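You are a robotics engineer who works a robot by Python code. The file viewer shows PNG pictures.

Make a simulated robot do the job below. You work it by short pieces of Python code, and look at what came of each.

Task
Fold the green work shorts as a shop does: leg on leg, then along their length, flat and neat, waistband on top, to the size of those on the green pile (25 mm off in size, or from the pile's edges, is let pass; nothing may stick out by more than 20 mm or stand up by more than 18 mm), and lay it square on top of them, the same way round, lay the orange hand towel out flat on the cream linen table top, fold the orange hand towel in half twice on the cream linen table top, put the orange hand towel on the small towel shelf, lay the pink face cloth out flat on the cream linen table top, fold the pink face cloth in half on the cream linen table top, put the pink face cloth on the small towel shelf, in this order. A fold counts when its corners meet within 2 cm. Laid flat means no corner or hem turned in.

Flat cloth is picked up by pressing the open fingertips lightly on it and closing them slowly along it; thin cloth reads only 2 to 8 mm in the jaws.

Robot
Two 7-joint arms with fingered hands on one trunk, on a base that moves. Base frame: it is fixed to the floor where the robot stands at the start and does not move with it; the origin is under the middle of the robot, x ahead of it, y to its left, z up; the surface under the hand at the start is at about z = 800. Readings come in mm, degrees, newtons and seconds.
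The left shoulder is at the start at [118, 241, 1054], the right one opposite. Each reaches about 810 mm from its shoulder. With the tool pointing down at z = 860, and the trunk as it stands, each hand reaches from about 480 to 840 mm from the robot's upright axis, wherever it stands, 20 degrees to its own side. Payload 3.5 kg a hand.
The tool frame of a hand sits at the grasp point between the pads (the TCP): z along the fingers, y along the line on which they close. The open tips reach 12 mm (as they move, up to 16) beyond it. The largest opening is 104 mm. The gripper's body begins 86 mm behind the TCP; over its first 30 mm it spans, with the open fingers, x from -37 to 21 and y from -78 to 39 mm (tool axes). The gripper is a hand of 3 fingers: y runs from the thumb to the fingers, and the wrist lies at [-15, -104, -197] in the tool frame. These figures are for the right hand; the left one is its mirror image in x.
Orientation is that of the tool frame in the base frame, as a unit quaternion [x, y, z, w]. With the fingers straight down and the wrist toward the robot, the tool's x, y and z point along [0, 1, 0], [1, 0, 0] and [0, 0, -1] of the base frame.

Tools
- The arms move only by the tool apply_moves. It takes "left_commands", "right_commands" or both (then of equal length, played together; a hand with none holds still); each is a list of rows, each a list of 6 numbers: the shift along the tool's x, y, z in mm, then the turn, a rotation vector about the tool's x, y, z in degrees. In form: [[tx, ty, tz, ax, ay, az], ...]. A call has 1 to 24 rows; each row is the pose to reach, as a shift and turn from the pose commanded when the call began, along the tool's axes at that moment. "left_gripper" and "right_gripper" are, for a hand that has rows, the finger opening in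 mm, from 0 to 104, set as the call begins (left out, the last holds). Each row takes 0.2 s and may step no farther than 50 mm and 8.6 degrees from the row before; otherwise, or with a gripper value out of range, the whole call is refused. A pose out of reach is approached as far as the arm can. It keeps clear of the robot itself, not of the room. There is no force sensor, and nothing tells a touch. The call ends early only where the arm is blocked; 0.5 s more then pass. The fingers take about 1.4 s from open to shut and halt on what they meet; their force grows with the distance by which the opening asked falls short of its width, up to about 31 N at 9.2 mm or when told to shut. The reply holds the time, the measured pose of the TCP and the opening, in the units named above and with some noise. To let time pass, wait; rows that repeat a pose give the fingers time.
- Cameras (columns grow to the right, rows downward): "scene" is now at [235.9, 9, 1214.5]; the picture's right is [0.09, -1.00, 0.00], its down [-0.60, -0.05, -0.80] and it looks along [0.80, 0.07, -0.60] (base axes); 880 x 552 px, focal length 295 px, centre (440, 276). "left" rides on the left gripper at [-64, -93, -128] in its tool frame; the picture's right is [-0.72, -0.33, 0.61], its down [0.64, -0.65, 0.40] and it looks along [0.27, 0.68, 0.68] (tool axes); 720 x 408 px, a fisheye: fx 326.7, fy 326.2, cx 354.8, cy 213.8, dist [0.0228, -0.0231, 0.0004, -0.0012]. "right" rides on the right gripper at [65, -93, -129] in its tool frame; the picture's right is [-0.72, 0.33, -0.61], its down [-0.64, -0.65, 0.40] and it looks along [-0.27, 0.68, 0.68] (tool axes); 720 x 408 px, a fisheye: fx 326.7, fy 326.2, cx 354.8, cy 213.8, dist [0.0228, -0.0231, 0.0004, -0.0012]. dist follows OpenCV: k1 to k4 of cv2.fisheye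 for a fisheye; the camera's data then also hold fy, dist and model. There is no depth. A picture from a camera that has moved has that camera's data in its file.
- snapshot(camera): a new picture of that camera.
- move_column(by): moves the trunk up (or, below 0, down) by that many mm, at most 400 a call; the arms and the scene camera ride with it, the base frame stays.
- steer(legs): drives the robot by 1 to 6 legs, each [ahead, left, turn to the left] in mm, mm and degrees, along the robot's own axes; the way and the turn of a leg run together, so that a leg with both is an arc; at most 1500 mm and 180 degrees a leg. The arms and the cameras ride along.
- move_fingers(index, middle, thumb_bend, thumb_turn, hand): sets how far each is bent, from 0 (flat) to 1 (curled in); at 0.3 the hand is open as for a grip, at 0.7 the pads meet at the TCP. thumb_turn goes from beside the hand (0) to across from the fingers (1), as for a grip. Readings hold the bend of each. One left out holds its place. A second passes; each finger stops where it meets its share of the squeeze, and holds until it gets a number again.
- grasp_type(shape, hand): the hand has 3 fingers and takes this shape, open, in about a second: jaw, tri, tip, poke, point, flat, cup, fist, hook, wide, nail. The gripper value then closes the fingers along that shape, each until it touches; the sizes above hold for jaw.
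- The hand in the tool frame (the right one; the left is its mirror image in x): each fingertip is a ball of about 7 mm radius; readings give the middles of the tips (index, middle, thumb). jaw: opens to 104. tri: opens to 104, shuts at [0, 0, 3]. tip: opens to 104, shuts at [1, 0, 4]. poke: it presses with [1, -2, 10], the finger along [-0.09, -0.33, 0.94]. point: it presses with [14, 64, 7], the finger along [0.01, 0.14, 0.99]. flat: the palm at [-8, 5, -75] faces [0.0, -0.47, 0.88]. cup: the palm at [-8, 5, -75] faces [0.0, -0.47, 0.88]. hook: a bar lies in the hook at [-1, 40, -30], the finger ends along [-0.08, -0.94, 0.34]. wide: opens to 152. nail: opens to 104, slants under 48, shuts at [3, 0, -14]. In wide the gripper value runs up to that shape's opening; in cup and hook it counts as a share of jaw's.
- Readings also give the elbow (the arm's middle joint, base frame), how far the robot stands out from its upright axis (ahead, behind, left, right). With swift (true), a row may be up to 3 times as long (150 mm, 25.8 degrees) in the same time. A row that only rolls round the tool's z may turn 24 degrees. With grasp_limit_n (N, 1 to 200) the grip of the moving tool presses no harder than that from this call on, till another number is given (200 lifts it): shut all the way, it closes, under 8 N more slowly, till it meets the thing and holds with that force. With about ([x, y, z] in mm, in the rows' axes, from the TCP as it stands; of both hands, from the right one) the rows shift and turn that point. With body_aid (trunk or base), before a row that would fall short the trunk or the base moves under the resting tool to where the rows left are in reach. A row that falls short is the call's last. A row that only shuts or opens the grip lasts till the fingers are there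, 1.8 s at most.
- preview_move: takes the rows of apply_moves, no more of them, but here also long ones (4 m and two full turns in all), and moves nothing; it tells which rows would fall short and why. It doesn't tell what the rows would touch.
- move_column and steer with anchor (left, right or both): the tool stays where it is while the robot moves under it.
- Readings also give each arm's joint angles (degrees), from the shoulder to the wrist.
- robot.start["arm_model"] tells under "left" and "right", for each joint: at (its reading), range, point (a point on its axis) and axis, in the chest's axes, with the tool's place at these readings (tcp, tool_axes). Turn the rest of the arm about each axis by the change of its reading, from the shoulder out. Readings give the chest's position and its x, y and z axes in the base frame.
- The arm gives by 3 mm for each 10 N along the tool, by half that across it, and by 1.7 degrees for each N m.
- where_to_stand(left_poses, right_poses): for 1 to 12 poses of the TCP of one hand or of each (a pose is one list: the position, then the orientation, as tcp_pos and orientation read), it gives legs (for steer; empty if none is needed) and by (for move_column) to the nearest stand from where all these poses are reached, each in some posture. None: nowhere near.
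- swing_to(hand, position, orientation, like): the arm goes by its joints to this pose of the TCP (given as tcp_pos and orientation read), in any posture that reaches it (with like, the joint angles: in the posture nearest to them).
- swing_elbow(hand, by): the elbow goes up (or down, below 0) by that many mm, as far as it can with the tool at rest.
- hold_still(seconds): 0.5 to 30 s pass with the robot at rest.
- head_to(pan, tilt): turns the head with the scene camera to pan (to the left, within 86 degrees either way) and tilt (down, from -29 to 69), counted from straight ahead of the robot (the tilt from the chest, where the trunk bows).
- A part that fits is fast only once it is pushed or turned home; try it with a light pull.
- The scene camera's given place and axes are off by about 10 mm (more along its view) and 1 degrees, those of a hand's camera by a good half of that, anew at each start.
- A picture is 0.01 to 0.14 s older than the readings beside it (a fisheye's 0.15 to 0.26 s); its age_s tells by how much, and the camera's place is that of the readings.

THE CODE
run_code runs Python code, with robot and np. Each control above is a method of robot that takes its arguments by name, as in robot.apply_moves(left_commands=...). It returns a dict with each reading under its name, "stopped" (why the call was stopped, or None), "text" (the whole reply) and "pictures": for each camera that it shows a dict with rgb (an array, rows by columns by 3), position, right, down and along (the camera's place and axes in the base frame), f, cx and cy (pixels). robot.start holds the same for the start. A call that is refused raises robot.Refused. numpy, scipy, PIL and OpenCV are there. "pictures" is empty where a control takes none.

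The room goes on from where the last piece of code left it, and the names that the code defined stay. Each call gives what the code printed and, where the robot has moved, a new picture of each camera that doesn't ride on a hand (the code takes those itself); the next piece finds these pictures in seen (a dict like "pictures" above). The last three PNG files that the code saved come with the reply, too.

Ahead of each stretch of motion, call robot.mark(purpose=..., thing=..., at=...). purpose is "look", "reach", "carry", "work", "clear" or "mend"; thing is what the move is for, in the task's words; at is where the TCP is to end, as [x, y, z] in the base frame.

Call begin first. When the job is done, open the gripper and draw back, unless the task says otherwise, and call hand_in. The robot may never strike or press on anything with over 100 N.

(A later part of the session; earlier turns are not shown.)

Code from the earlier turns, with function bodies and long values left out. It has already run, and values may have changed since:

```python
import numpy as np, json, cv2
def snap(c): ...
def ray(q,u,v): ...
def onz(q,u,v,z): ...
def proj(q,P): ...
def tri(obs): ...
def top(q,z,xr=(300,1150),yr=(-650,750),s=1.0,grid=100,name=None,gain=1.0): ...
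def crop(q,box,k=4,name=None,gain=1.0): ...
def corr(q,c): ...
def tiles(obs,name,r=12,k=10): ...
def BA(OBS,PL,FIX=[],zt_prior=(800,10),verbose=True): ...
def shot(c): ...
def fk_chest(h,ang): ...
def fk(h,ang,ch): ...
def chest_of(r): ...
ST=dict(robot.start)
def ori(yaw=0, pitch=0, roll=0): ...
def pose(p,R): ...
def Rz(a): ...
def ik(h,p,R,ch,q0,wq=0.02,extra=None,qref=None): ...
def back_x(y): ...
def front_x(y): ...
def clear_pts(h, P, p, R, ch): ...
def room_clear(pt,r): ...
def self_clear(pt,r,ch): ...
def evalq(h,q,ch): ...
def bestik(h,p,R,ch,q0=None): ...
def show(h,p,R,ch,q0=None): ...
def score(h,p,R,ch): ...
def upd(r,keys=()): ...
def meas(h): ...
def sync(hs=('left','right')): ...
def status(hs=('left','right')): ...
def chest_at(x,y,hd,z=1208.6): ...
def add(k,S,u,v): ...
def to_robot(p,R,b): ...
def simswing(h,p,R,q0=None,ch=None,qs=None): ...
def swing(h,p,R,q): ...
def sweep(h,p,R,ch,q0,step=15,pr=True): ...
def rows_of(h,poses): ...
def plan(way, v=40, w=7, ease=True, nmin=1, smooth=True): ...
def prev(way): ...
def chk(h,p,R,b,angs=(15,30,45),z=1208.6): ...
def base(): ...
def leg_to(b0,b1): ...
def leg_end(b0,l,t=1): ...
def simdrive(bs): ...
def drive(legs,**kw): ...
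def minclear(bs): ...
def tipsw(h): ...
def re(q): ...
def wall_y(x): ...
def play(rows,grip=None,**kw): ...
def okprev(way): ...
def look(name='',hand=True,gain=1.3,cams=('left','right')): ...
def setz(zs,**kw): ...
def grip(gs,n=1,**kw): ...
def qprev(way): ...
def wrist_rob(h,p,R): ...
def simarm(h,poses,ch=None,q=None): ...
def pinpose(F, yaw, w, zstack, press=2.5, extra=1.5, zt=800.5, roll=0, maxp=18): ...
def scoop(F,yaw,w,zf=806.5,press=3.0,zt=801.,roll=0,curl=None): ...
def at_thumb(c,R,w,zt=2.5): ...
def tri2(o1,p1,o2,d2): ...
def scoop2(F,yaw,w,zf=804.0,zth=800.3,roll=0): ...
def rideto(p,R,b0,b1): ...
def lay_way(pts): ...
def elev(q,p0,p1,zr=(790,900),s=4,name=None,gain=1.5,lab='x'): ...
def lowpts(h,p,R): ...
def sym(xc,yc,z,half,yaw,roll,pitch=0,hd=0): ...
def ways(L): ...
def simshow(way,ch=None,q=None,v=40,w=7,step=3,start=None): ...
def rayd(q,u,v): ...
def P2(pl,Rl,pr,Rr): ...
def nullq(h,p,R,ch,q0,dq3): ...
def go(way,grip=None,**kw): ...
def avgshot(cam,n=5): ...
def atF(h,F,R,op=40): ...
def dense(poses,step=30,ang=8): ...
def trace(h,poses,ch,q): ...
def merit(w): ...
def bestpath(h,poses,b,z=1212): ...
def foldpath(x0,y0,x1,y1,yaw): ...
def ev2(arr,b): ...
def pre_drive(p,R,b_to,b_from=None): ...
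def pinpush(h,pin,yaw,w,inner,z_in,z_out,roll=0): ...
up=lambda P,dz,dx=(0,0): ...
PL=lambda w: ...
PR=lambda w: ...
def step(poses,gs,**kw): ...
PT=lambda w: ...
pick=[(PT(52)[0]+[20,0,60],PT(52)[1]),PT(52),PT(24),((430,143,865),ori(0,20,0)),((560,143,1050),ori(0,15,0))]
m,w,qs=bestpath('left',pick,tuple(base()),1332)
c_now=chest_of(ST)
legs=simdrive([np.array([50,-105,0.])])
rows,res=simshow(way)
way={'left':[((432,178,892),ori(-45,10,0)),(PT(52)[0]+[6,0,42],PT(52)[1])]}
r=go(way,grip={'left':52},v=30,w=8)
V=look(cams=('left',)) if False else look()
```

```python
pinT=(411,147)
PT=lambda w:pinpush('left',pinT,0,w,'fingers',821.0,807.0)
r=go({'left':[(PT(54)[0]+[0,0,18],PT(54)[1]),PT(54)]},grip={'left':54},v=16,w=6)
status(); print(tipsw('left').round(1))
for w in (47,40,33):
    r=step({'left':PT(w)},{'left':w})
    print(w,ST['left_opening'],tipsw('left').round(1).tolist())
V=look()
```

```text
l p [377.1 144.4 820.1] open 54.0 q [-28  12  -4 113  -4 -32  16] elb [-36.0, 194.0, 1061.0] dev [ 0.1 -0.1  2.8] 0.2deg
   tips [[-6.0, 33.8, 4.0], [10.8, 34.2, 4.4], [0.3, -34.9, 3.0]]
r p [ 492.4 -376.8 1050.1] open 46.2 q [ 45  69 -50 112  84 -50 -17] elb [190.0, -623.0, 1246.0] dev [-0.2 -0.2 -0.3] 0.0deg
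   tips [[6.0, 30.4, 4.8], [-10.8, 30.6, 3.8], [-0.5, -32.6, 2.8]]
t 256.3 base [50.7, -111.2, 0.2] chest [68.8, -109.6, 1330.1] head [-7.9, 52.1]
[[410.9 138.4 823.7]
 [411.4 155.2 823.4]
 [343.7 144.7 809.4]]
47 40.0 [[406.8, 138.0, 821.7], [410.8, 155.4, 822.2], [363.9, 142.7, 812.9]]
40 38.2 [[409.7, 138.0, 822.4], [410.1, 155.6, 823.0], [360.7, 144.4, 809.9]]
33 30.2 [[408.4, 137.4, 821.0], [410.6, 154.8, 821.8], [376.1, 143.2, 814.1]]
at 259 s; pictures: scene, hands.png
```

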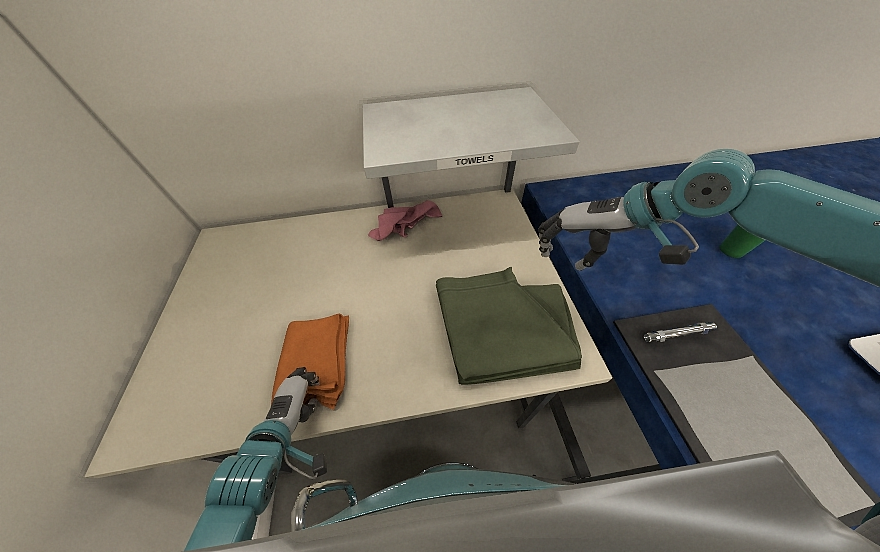

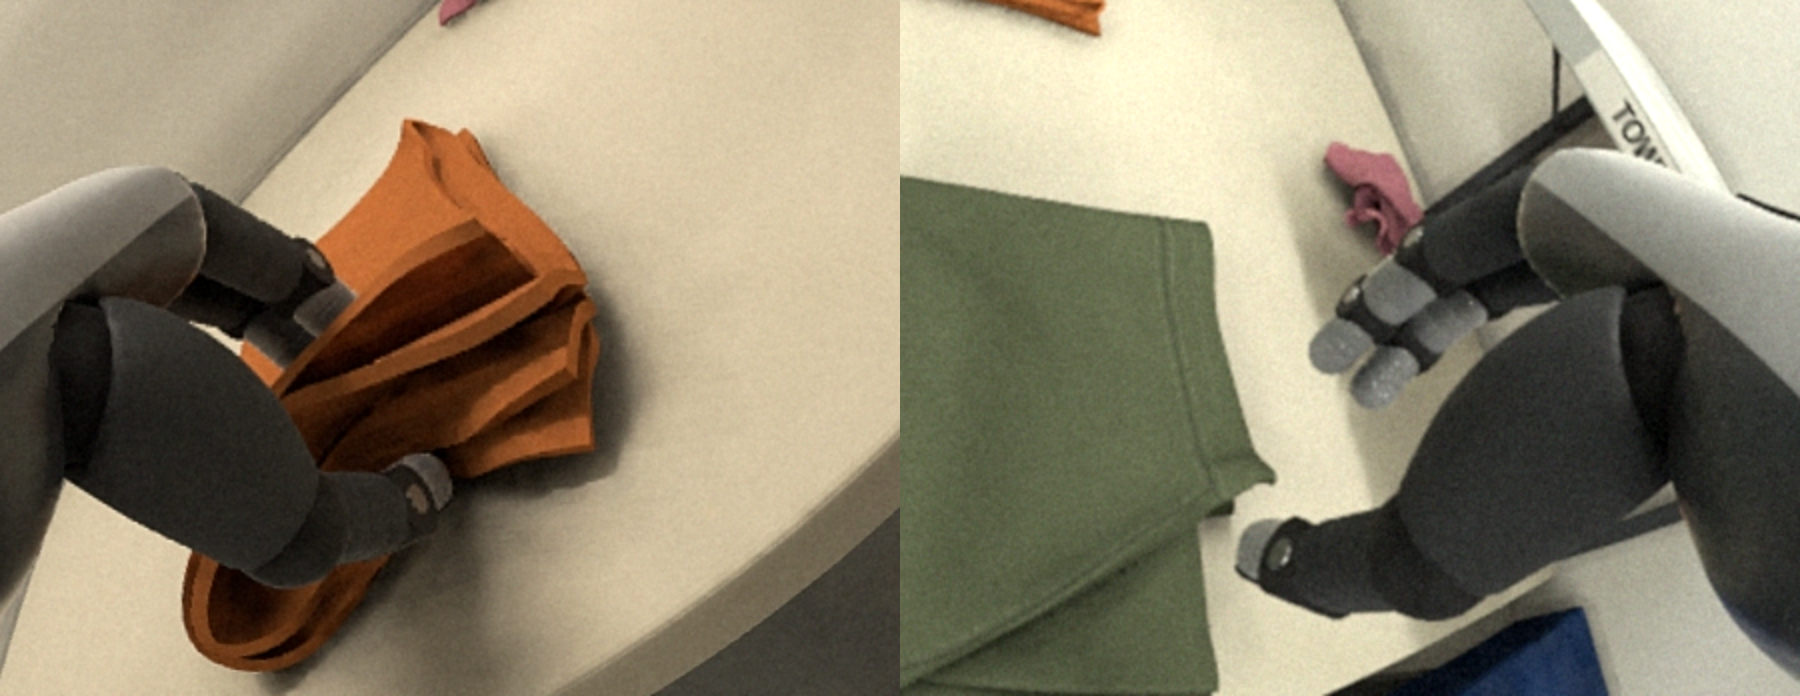

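```python
r=step({'left':PT(28)},{'left':18})
r=grip({'left':0})
print(ST['left_opening'],tipsw('left').round(1).tolist())
robot.mark(purpose='carry',thing='orange hand towel',at=[430,145,875])
r=go({'left':[((396,144.5,835),ori(0,21,0)),((425,145,875),ori(0,18,0))]},v=16,w=6)
status()
V=look()
crop(V['left'],(200,60,620,408),k=3,name='c1.png',gain=1.8)
crop(V['right'],(0,0,300,140),k=4,name='c2.png',gain=1.2)
```

```text
21.0 [[406.5, 138.0, 820.5], [408.2, 154.8, 821.8], [379.3, 144.0, 813.6]]
l p [425.1 144.9 875.4] open 18.8 q [-23  14  -4 118  -2 -38  15] elb [-12.0, 200.0, 1052.0] dev [ 0.1 -0.1  0.4] 0.1deg
   tips [[-6.1, 14.5, 2.7], [9.9, 15.1, 3.3], [-0.1, -12.0, 2.1]]
r p [ 492.9 -376.7 1050.3] open 46.2 q [ 45  69 -50 112  84 -50 -17] elb [190.0, -624.0, 1247.0] dev [ 0.3 -0.1 -0.1] 0.0deg
   tips [[6.0, 30.4, 4.8], [-10.8, 30.6, 3.8], [-0.5, -32.6, 2.8]]
t 262.4 base [50.7, -111.2, 0.2] chest [69.3, -109.4, 1330.1] head [-7.9, 52.1]
at 263 s; pictures: scene, hands.png, c1.png, c2.png
```

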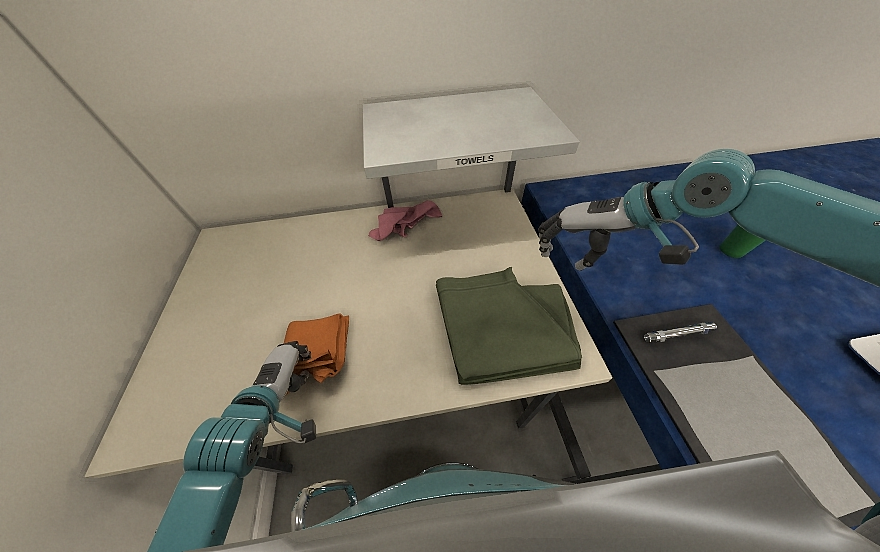

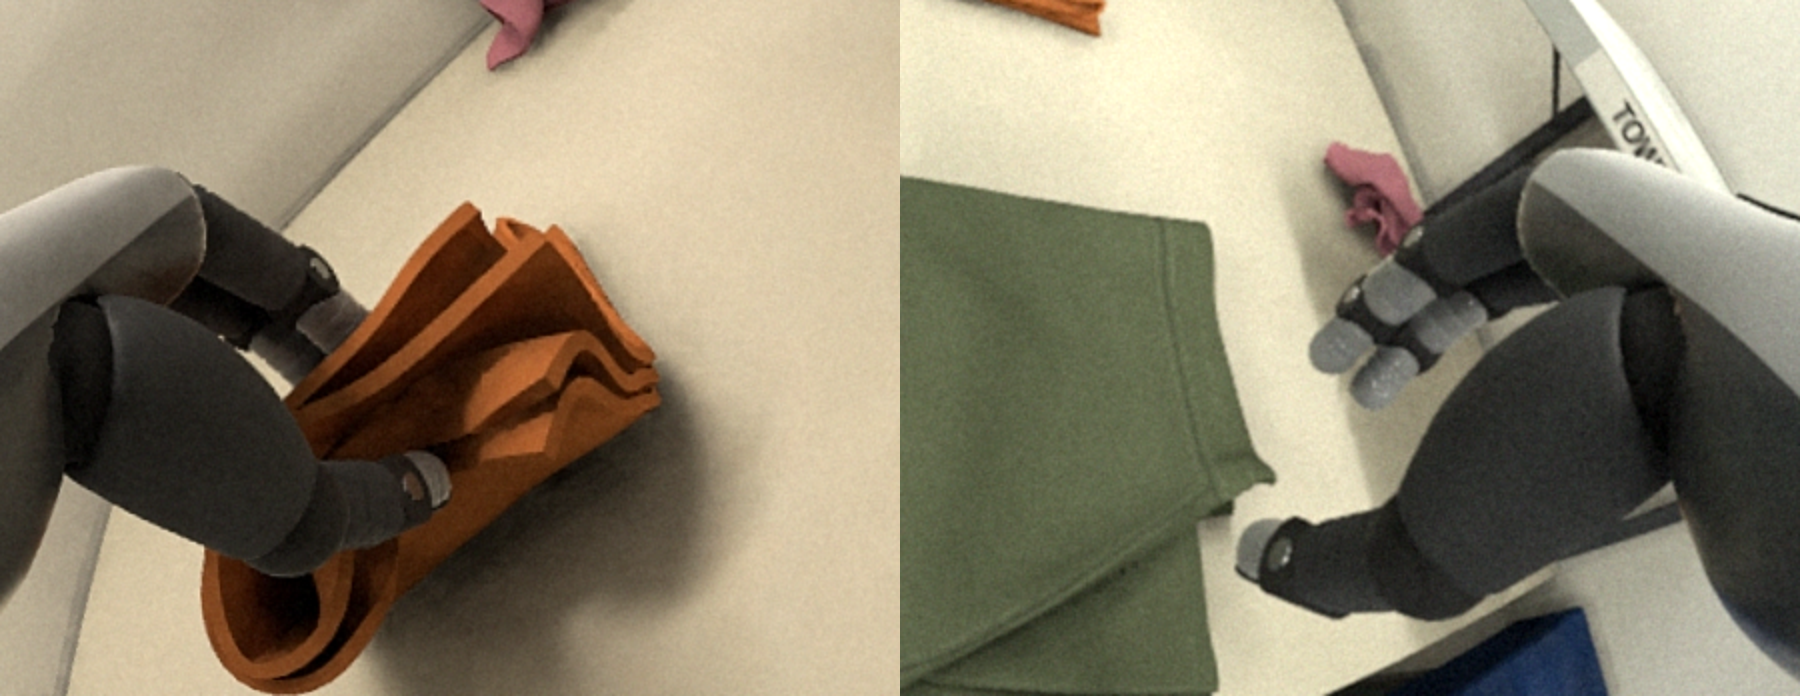

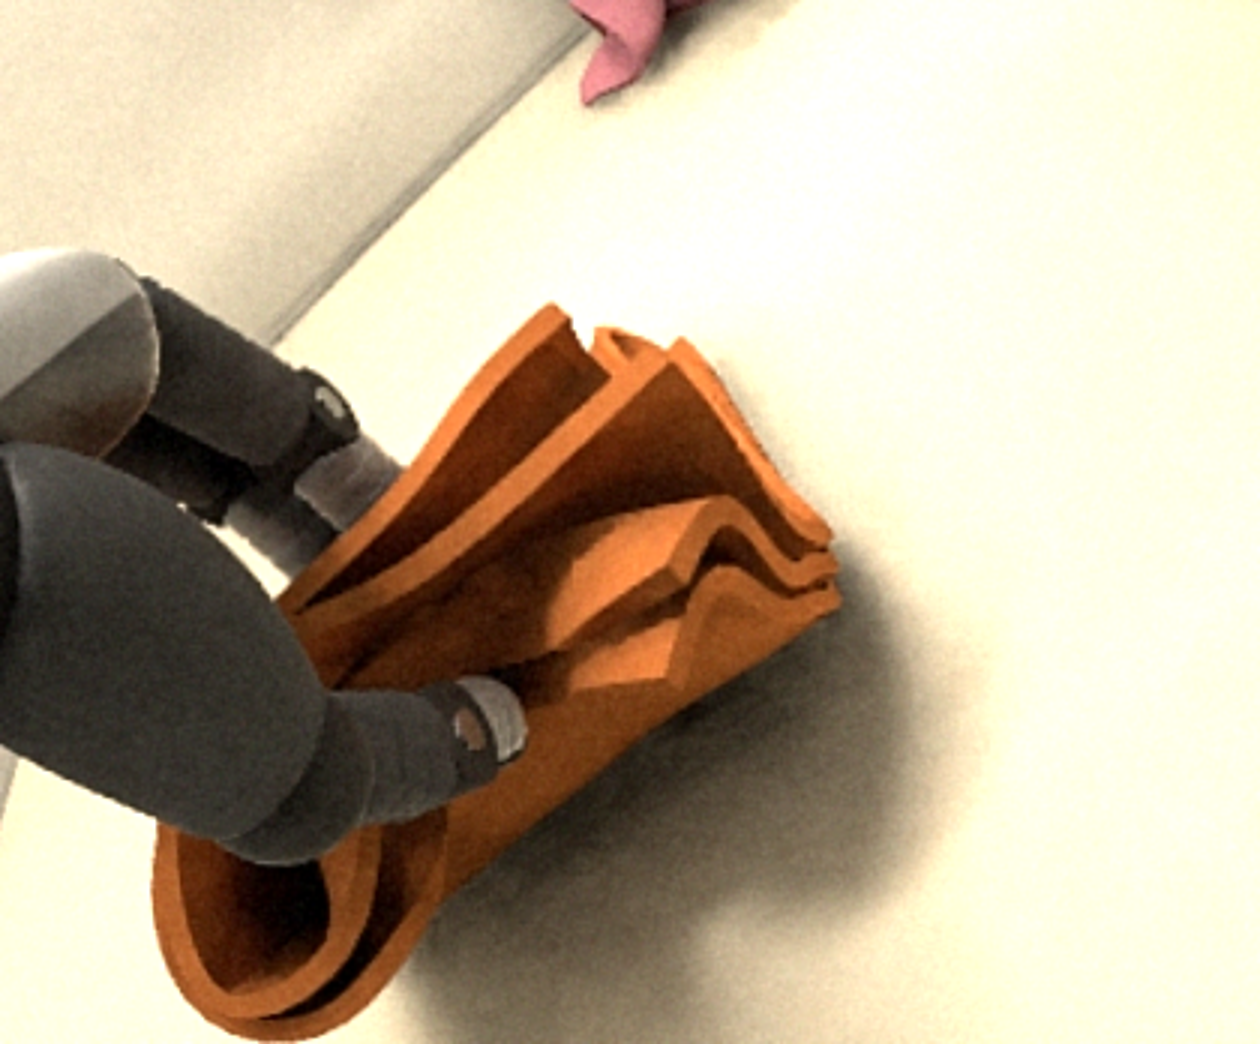

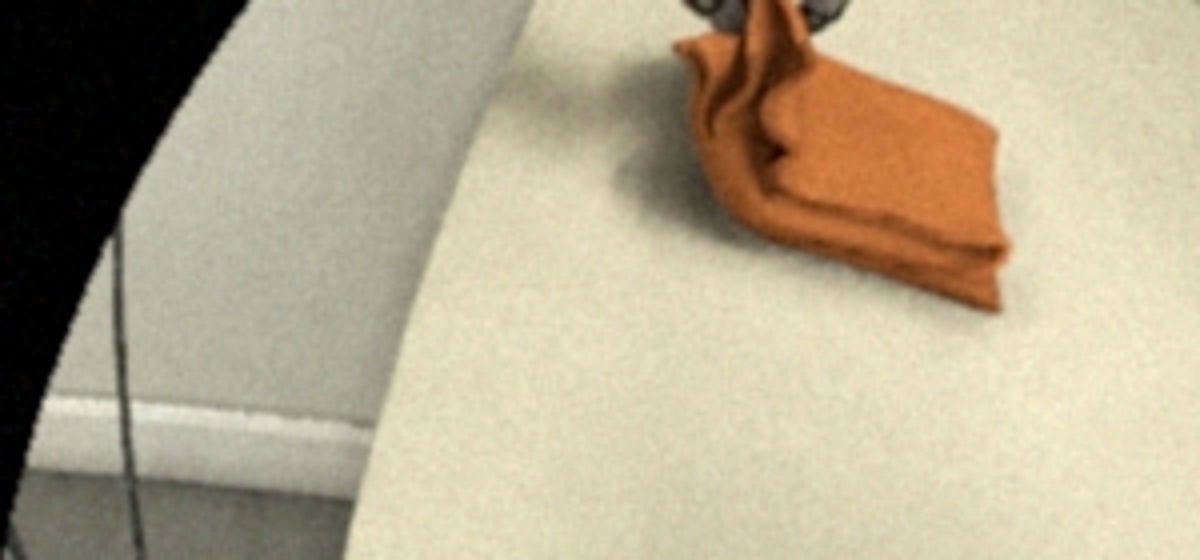

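```python
way={'left':[((490,145,965),ori(0,16,0)),((560,135,1080),ori(0,22,0)),((600,95,1250),ori(0,32,0)),((625,45,1375),ori(0,42,0))],
     'right':[((470,-400,1045),ori(52,8,0)),((450,-425,1040),ori(44,11,0)),((435,-445,1035),ori(36,14,0)),((420,-460,1030),ori(28,16,0))]}
print(qprev(way))
rows,res=simshow(way)
for h in res: print(h,{k:round(v) for k,v in res[h][0].items()},res[h][1].round(),res[h][2].round())
def chest_for(b):
    c,Rc=chest_of(ST); return pre_drive(c,Rc,base(),np.array(b,float))
b4=np.array([200,-250,0.])
lay=[pre_drive(*way['left'][-1],base(),b4),((950,-112,1350),ori(0,50,0)),((930,-112,1295),ori(0,45,0)),((850,-112,1205),ori(0,34,0)),((790,-112,1155),ori(0,28,0))]
w,qs=trace('left',dense(lay),chest_for(b4),res['left'][1])
print({k:round(v) for k,v in w.items()},[q.round() for q in qs[::4]])
```

```text
(True, 'every row is in reach')
left {'wall': 310, 'back': 422, 'table': 127, 'shelf': 230, 'self': 114, 'lim': 18} [ 60.   4. -17. 116.  -3. -95.  17.] [ 358.  144. 1191.]
right {'wall': 877, 'back': 511, 'table': 271, 'shelf': 221, 'self': 200, 'lim': 17} [ 50.  98. -82. 127.  35.  -7.  41.] [  81. -652. 1343.]
{'wall': 530, 'back': 109, 'table': 240, 'shelf': 55, 'self': 111, 'lim': 20, 'err': 0, 'j4': 71} [array([ 60.,   4., -17., 116.,  -3., -95.,  17.]), array([ 63.,   2., -18.,  89.,  -6., -66.,  20.]), array([ 61.,   1., -19.,  78.,  -8., -55.,  23.]), array([ 49.,   3., -20.,  95.,  -7., -68.,  22.]), array([ 36.,   5., -21., 110.,  -7., -79.,  22.])]
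at 263 s; pictures: scene
```

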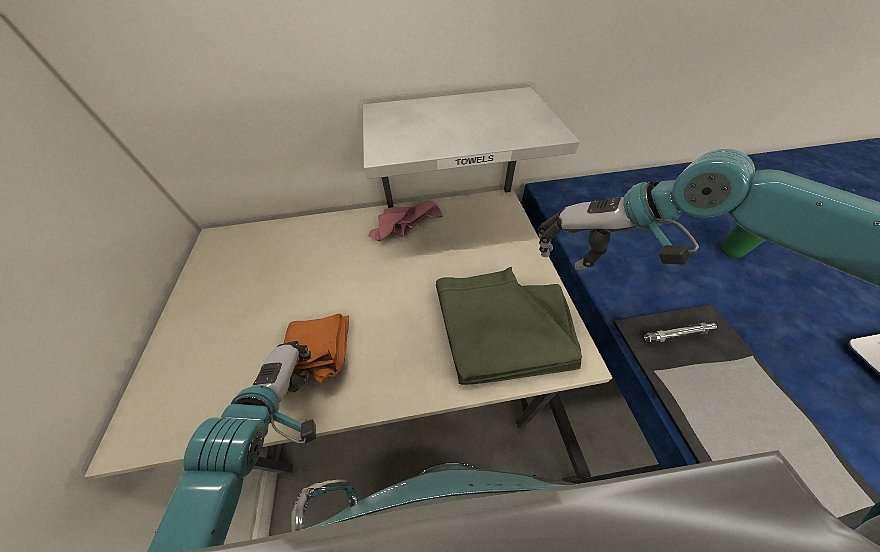

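```python
way={'left':[((490,145,965),ori(0,16,0)),((565,135,1080),ori(0,22,0)),((615,85,1250),ori(0,32,0)),((660,20,1375),ori(0,42,0))]}
r=go(way,v=34,w=7)
status()
Vh=look()
b4=np.array([165,-235,0.])
legs=simdrive([b4])
r=drive(legs)
status()
V=look()
S=avgshot('scene',3)
top(S,1129,xr=(680,1060),yr=(-520,20),s=2,grid=50,name='t.png',gain=1.1)
```

```text
l p [ 660.2   19.8 1374.7] open 18.5 q [ 69  14 -32 106   4 -88  34] elb [370.0, 187.0, 1231.0] dev [ 0.2 -0.2 -0.3] 0.1deg
   tips [[-6.6, 15.9, 5.0], [10.4, 15.8, 2.2], [-0.5, -11.7, 0.6]]
r p [ 492.9 -376.6 1050.4] open 46.2 q [ 45  69 -50 112  84 -50 -17] elb [190.0, -623.0, 1247.0] dev [0.3 0.  0. ] 0.0deg
   tips [[6.0, 30.4, 4.8], [-10.8, 30.6, 3.8], [-0.5, -32.6, 2.8]]
t 266.9 base [50.7, -111.2, 0.2] chest [69.2, -109.2, 1330.8] head [-7.9, 52.1]
[[ 114. -124.   -0.]] {'rshelf': 95}
l p [ 775.7 -106.9 1375.1] open 18.5 q [ 69  14 -32 106   4 -88  34] elb [486.0, 61.0, 1231.0] dev [0. 0. 0.] 0.0deg
   tips [[-6.6, 15.9, 5.0], [10.4, 15.8, 2.2], [-0.5, -11.7, 0.6]]
r p [ 606.3 -502.9 1050.6] open 46.2 q [ 45  69 -50 112  84 -50 -17] elb [303.0, -749.0, 1247.0] dev [0. 0. 0.] 0.0deg
   tips [[6.0, 30.4, 4.8], [-10.8, 30.6, 3.8], [-0.5, -32.6, 2.8]]
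t 269.8 base [170.7, -235.0, -0.2] chest [183.8, -233.5, 1330.8] head [-7.9, 52.1]
at 271 s; pictures: scene, hands.png, t.png
```

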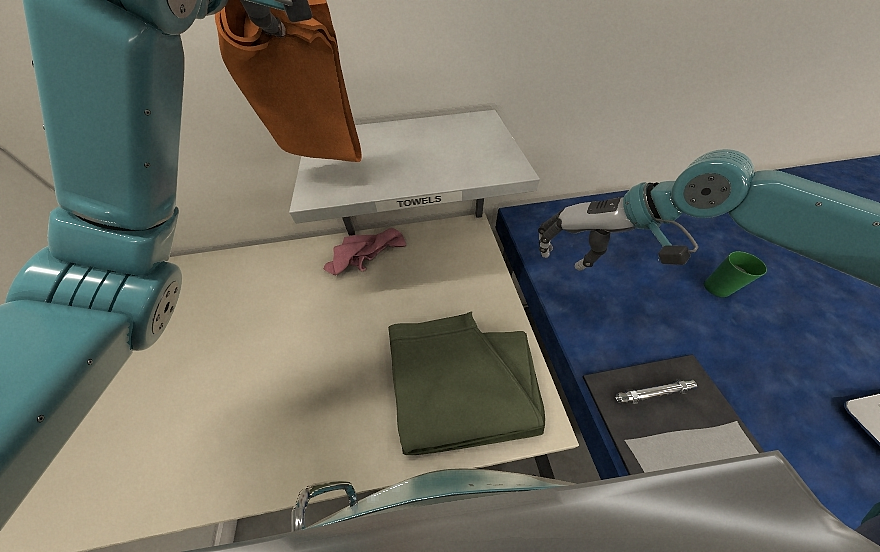

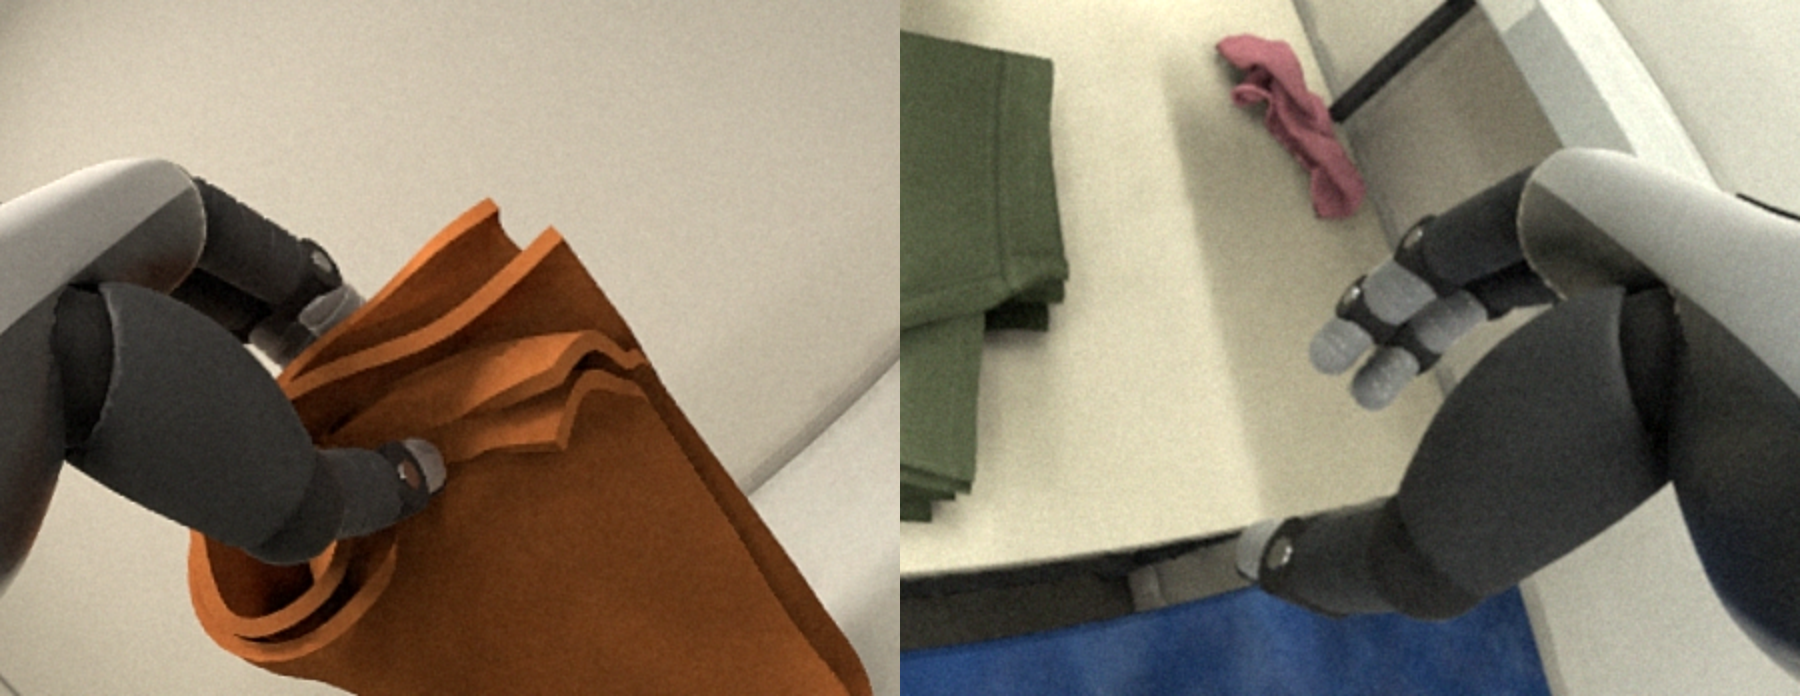

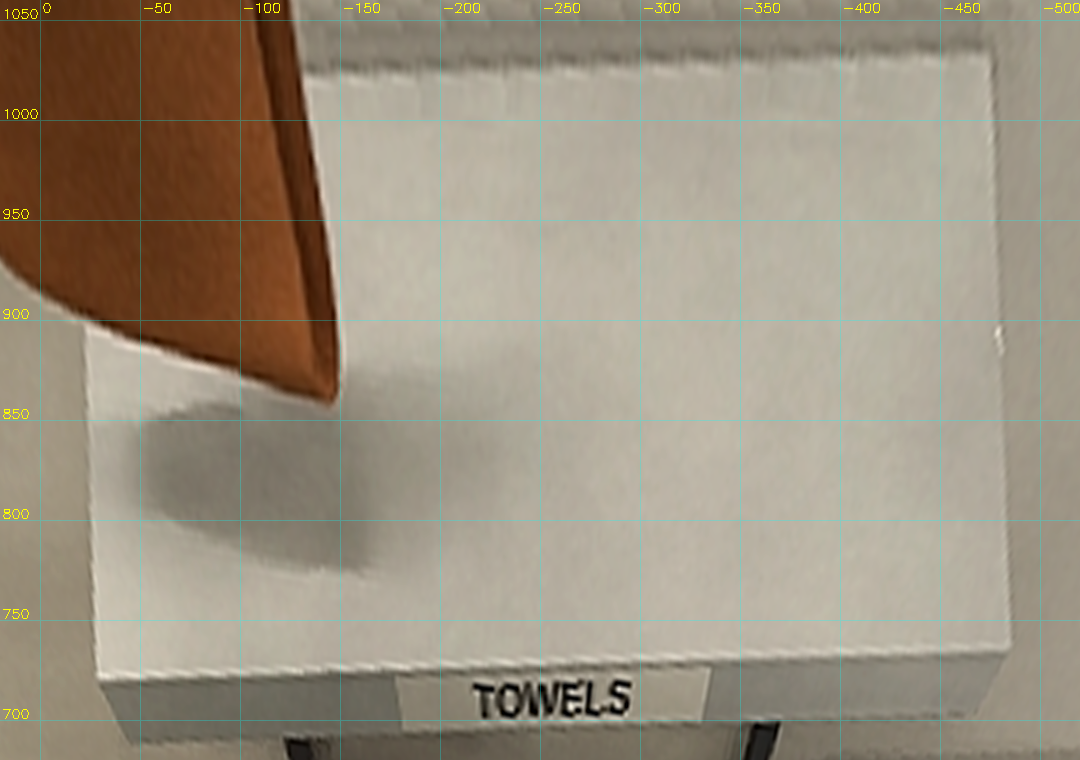

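```python
L=shot('left'); S=shot('scene'); Rr=shot('right')
crop(L,(360,180,720,408),k=3,name='c1.png',gain=1.5)
crop(S,(200,0,400,200),k=5,name='c2.png',gain=1.4)
crop(Rr,(360,0,720,250),k=3,name='c3.png',gain=1.2)
```

```text
at 273 s; pictures: c1.png, c2.png, c3.png
```

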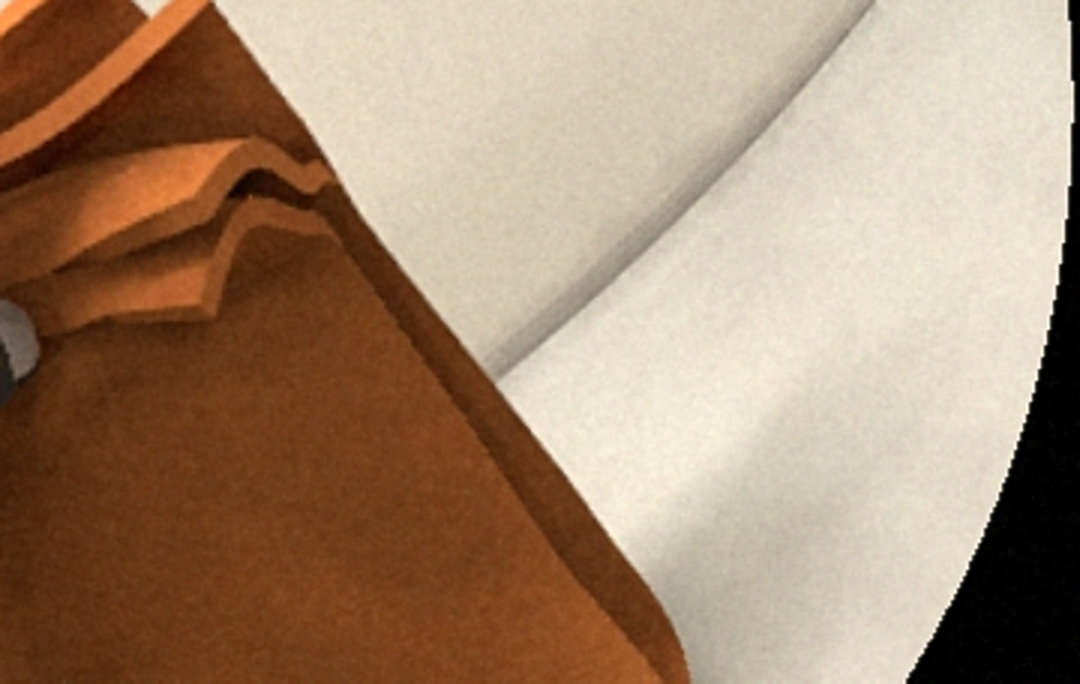

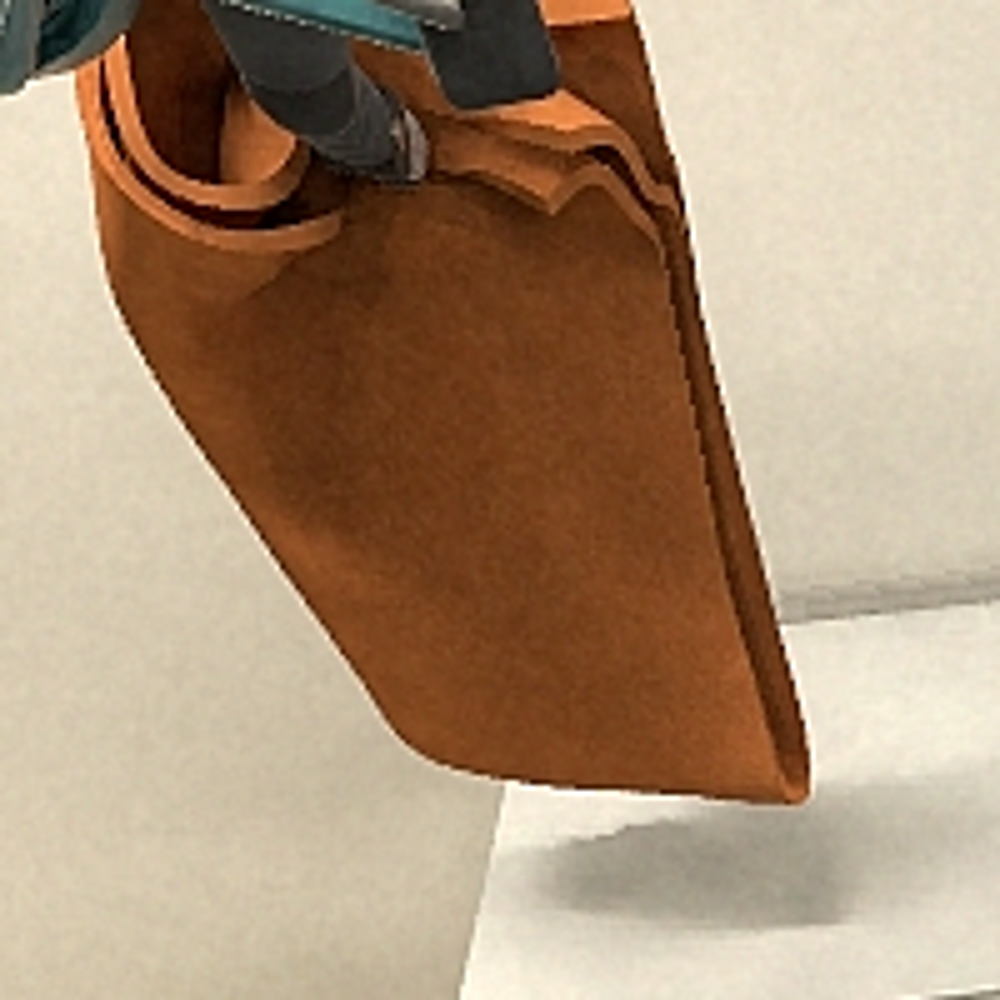

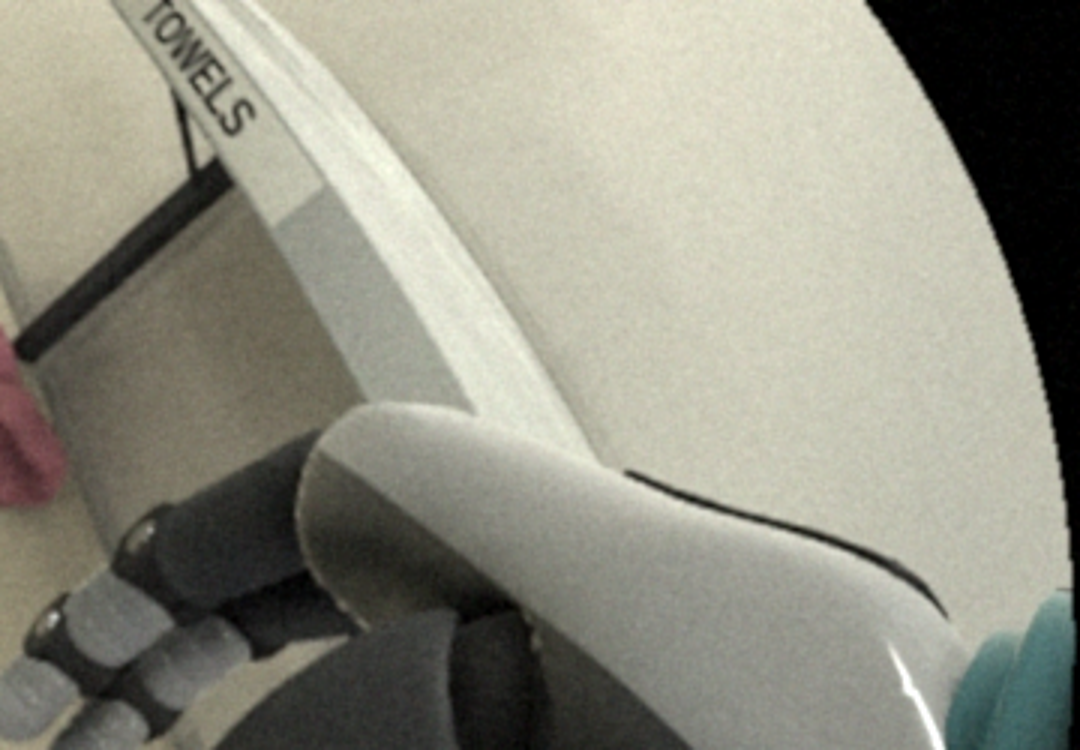

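```python
lay={'left':[((880,-128,1368),ori(2,44,0)),((942,-136,1345),ori(2,45,0)),((922,-136,1308),ori(2,42,0)),((862,-136,1238),ori(2,35,0)),((818,-136,1180),ori(2,29,0))]}
robot.mark(purpose='carry',thing='orange hand towel: onto the small towel shelf',at=[790,-136,1150])
r=go(lay,v=24,w=6)
status()
V=look()
S=avgshot('scene',3)
top(S,1135,xr=(680,1060),yr=(-320,20),s=2.6,grid=50,name='t.png',gain=1.2)
```

```text
l p [ 817.9 -136.7 1179.8] open 15.5 q [ 58  13 -44  91   0 -76  46] elb [461.0, 56.0, 1176.0] dev [-0.1 -0.7 -0.2] 0.1deg
   tips [[-6.3, 13.3, 2.8], [11.1, 14.7, 2.8], [0.8, -13.3, 1.8]]
r p [ 606.7 -503.5 1050.4] open 46.2 q [ 45  69 -50 112  84 -50 -17] elb [303.0, -749.0, 1247.0] dev [ 0.4 -0.6 -0.2] 0.1deg
   tips [[6.0, 30.4, 4.8], [-10.8, 30.6, 3.8], [-0.5, -32.6, 2.8]]
t 276.7 base [170.9, -235.2, -0.2] chest [184.3, -234.1, 1331.1] head [-7.9, 52.1]
at 277 s; pictures: scene, hands.png, t.png
```

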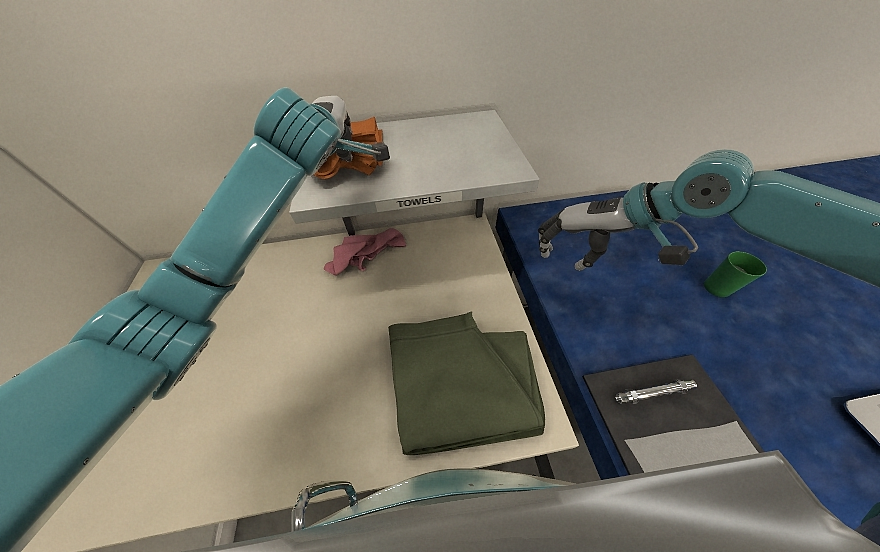

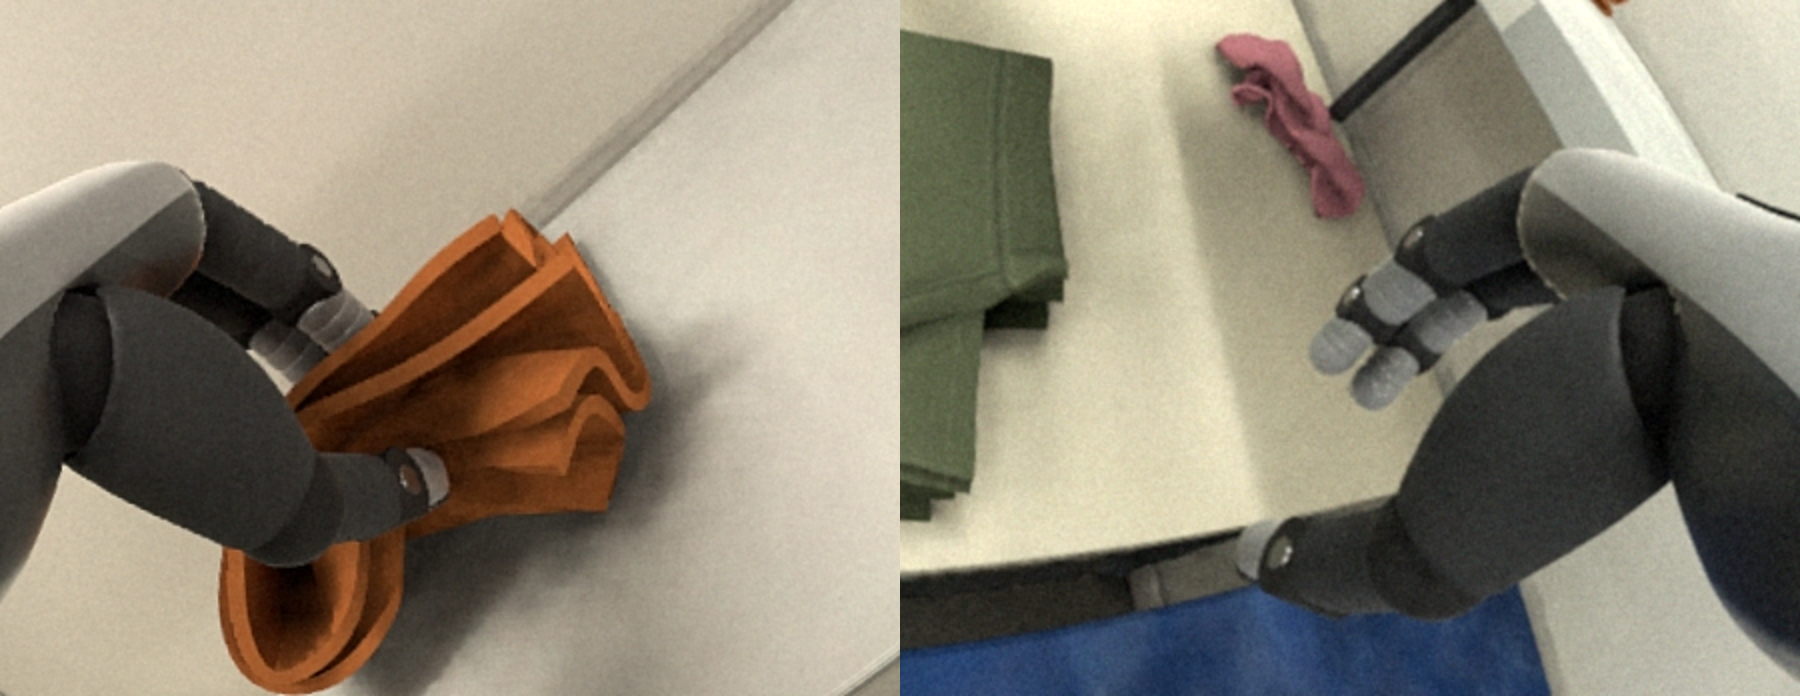

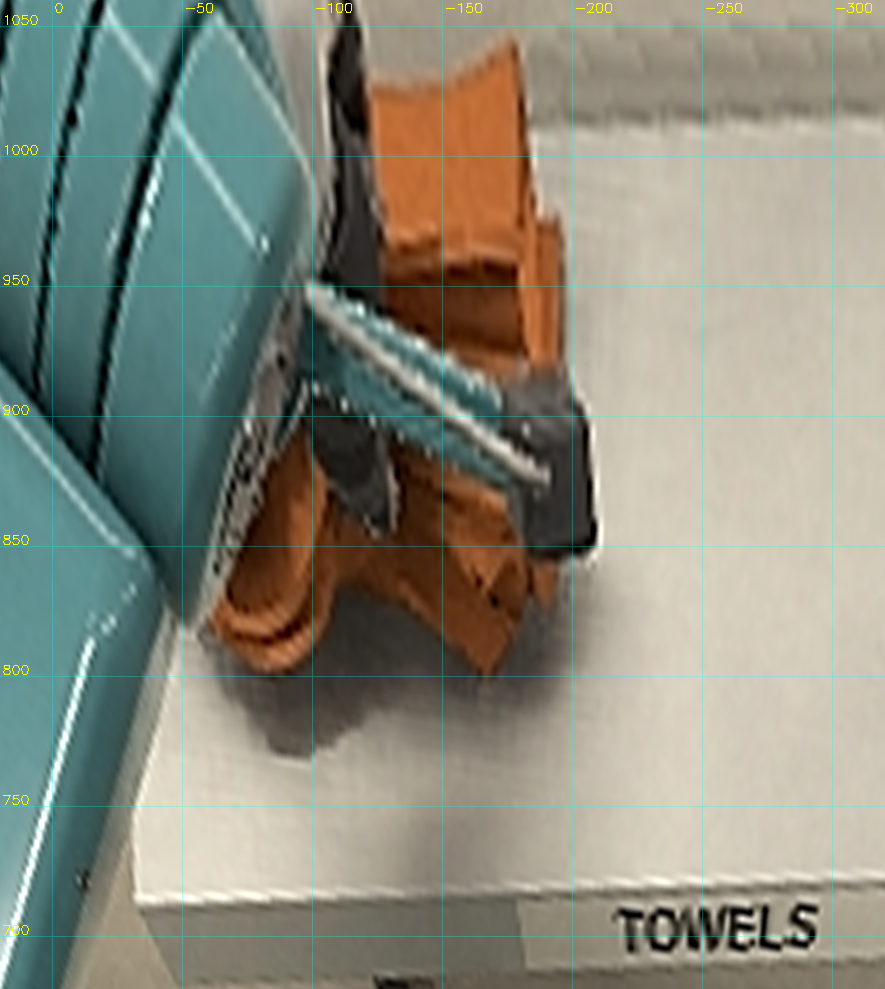

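```python
r=go({'left':[((796,-136,1160),ori(2,28,0)),((782,-136,1150),ori(2,28,0))]},v=14,w=5)
status(); print(tipsw('left').round(1))
V=look()
S=avgshot('scene',3)
top(S,1135,xr=(680,1060),yr=(-320,20),s=2.6,grid=50,name='t.png',gain=1.2)
```

```text
l p [ 782.8 -136.2 1151.6] open 14.5 q [ 52  16 -45 100  -2 -79  48] elb [441.0, 68.0, 1150.0] dev [ 0.8 -0.2  1.6] 0.4deg
   tips [[-6.3, 12.6, 3.0], [11.1, 14.7, 2.8], [1.1, -12.9, 2.4]]
r p [ 606.9 -503.7 1050.3] open 46.2 q [ 45  69 -50 112  84 -50 -17] elb [303.0, -749.0, 1247.0] dev [ 0.6 -0.8 -0.3] 0.1deg
   tips [[6.0, 30.4, 4.8], [-10.8, 30.6, 3.8], [-0.5, -32.6, 2.8]]
t 278.2 base [170.9, -235.2, -0.2] chest [184.5, -234.3, 1331.1] head [-7.9, 52.1]
[[ 795.5 -142.1 1154.9]
 [ 796.7 -124.7 1156.1]
 [ 772.6 -135.4 1143.4]]
at 278 s; pictures: scene, hands.png, t.png
```

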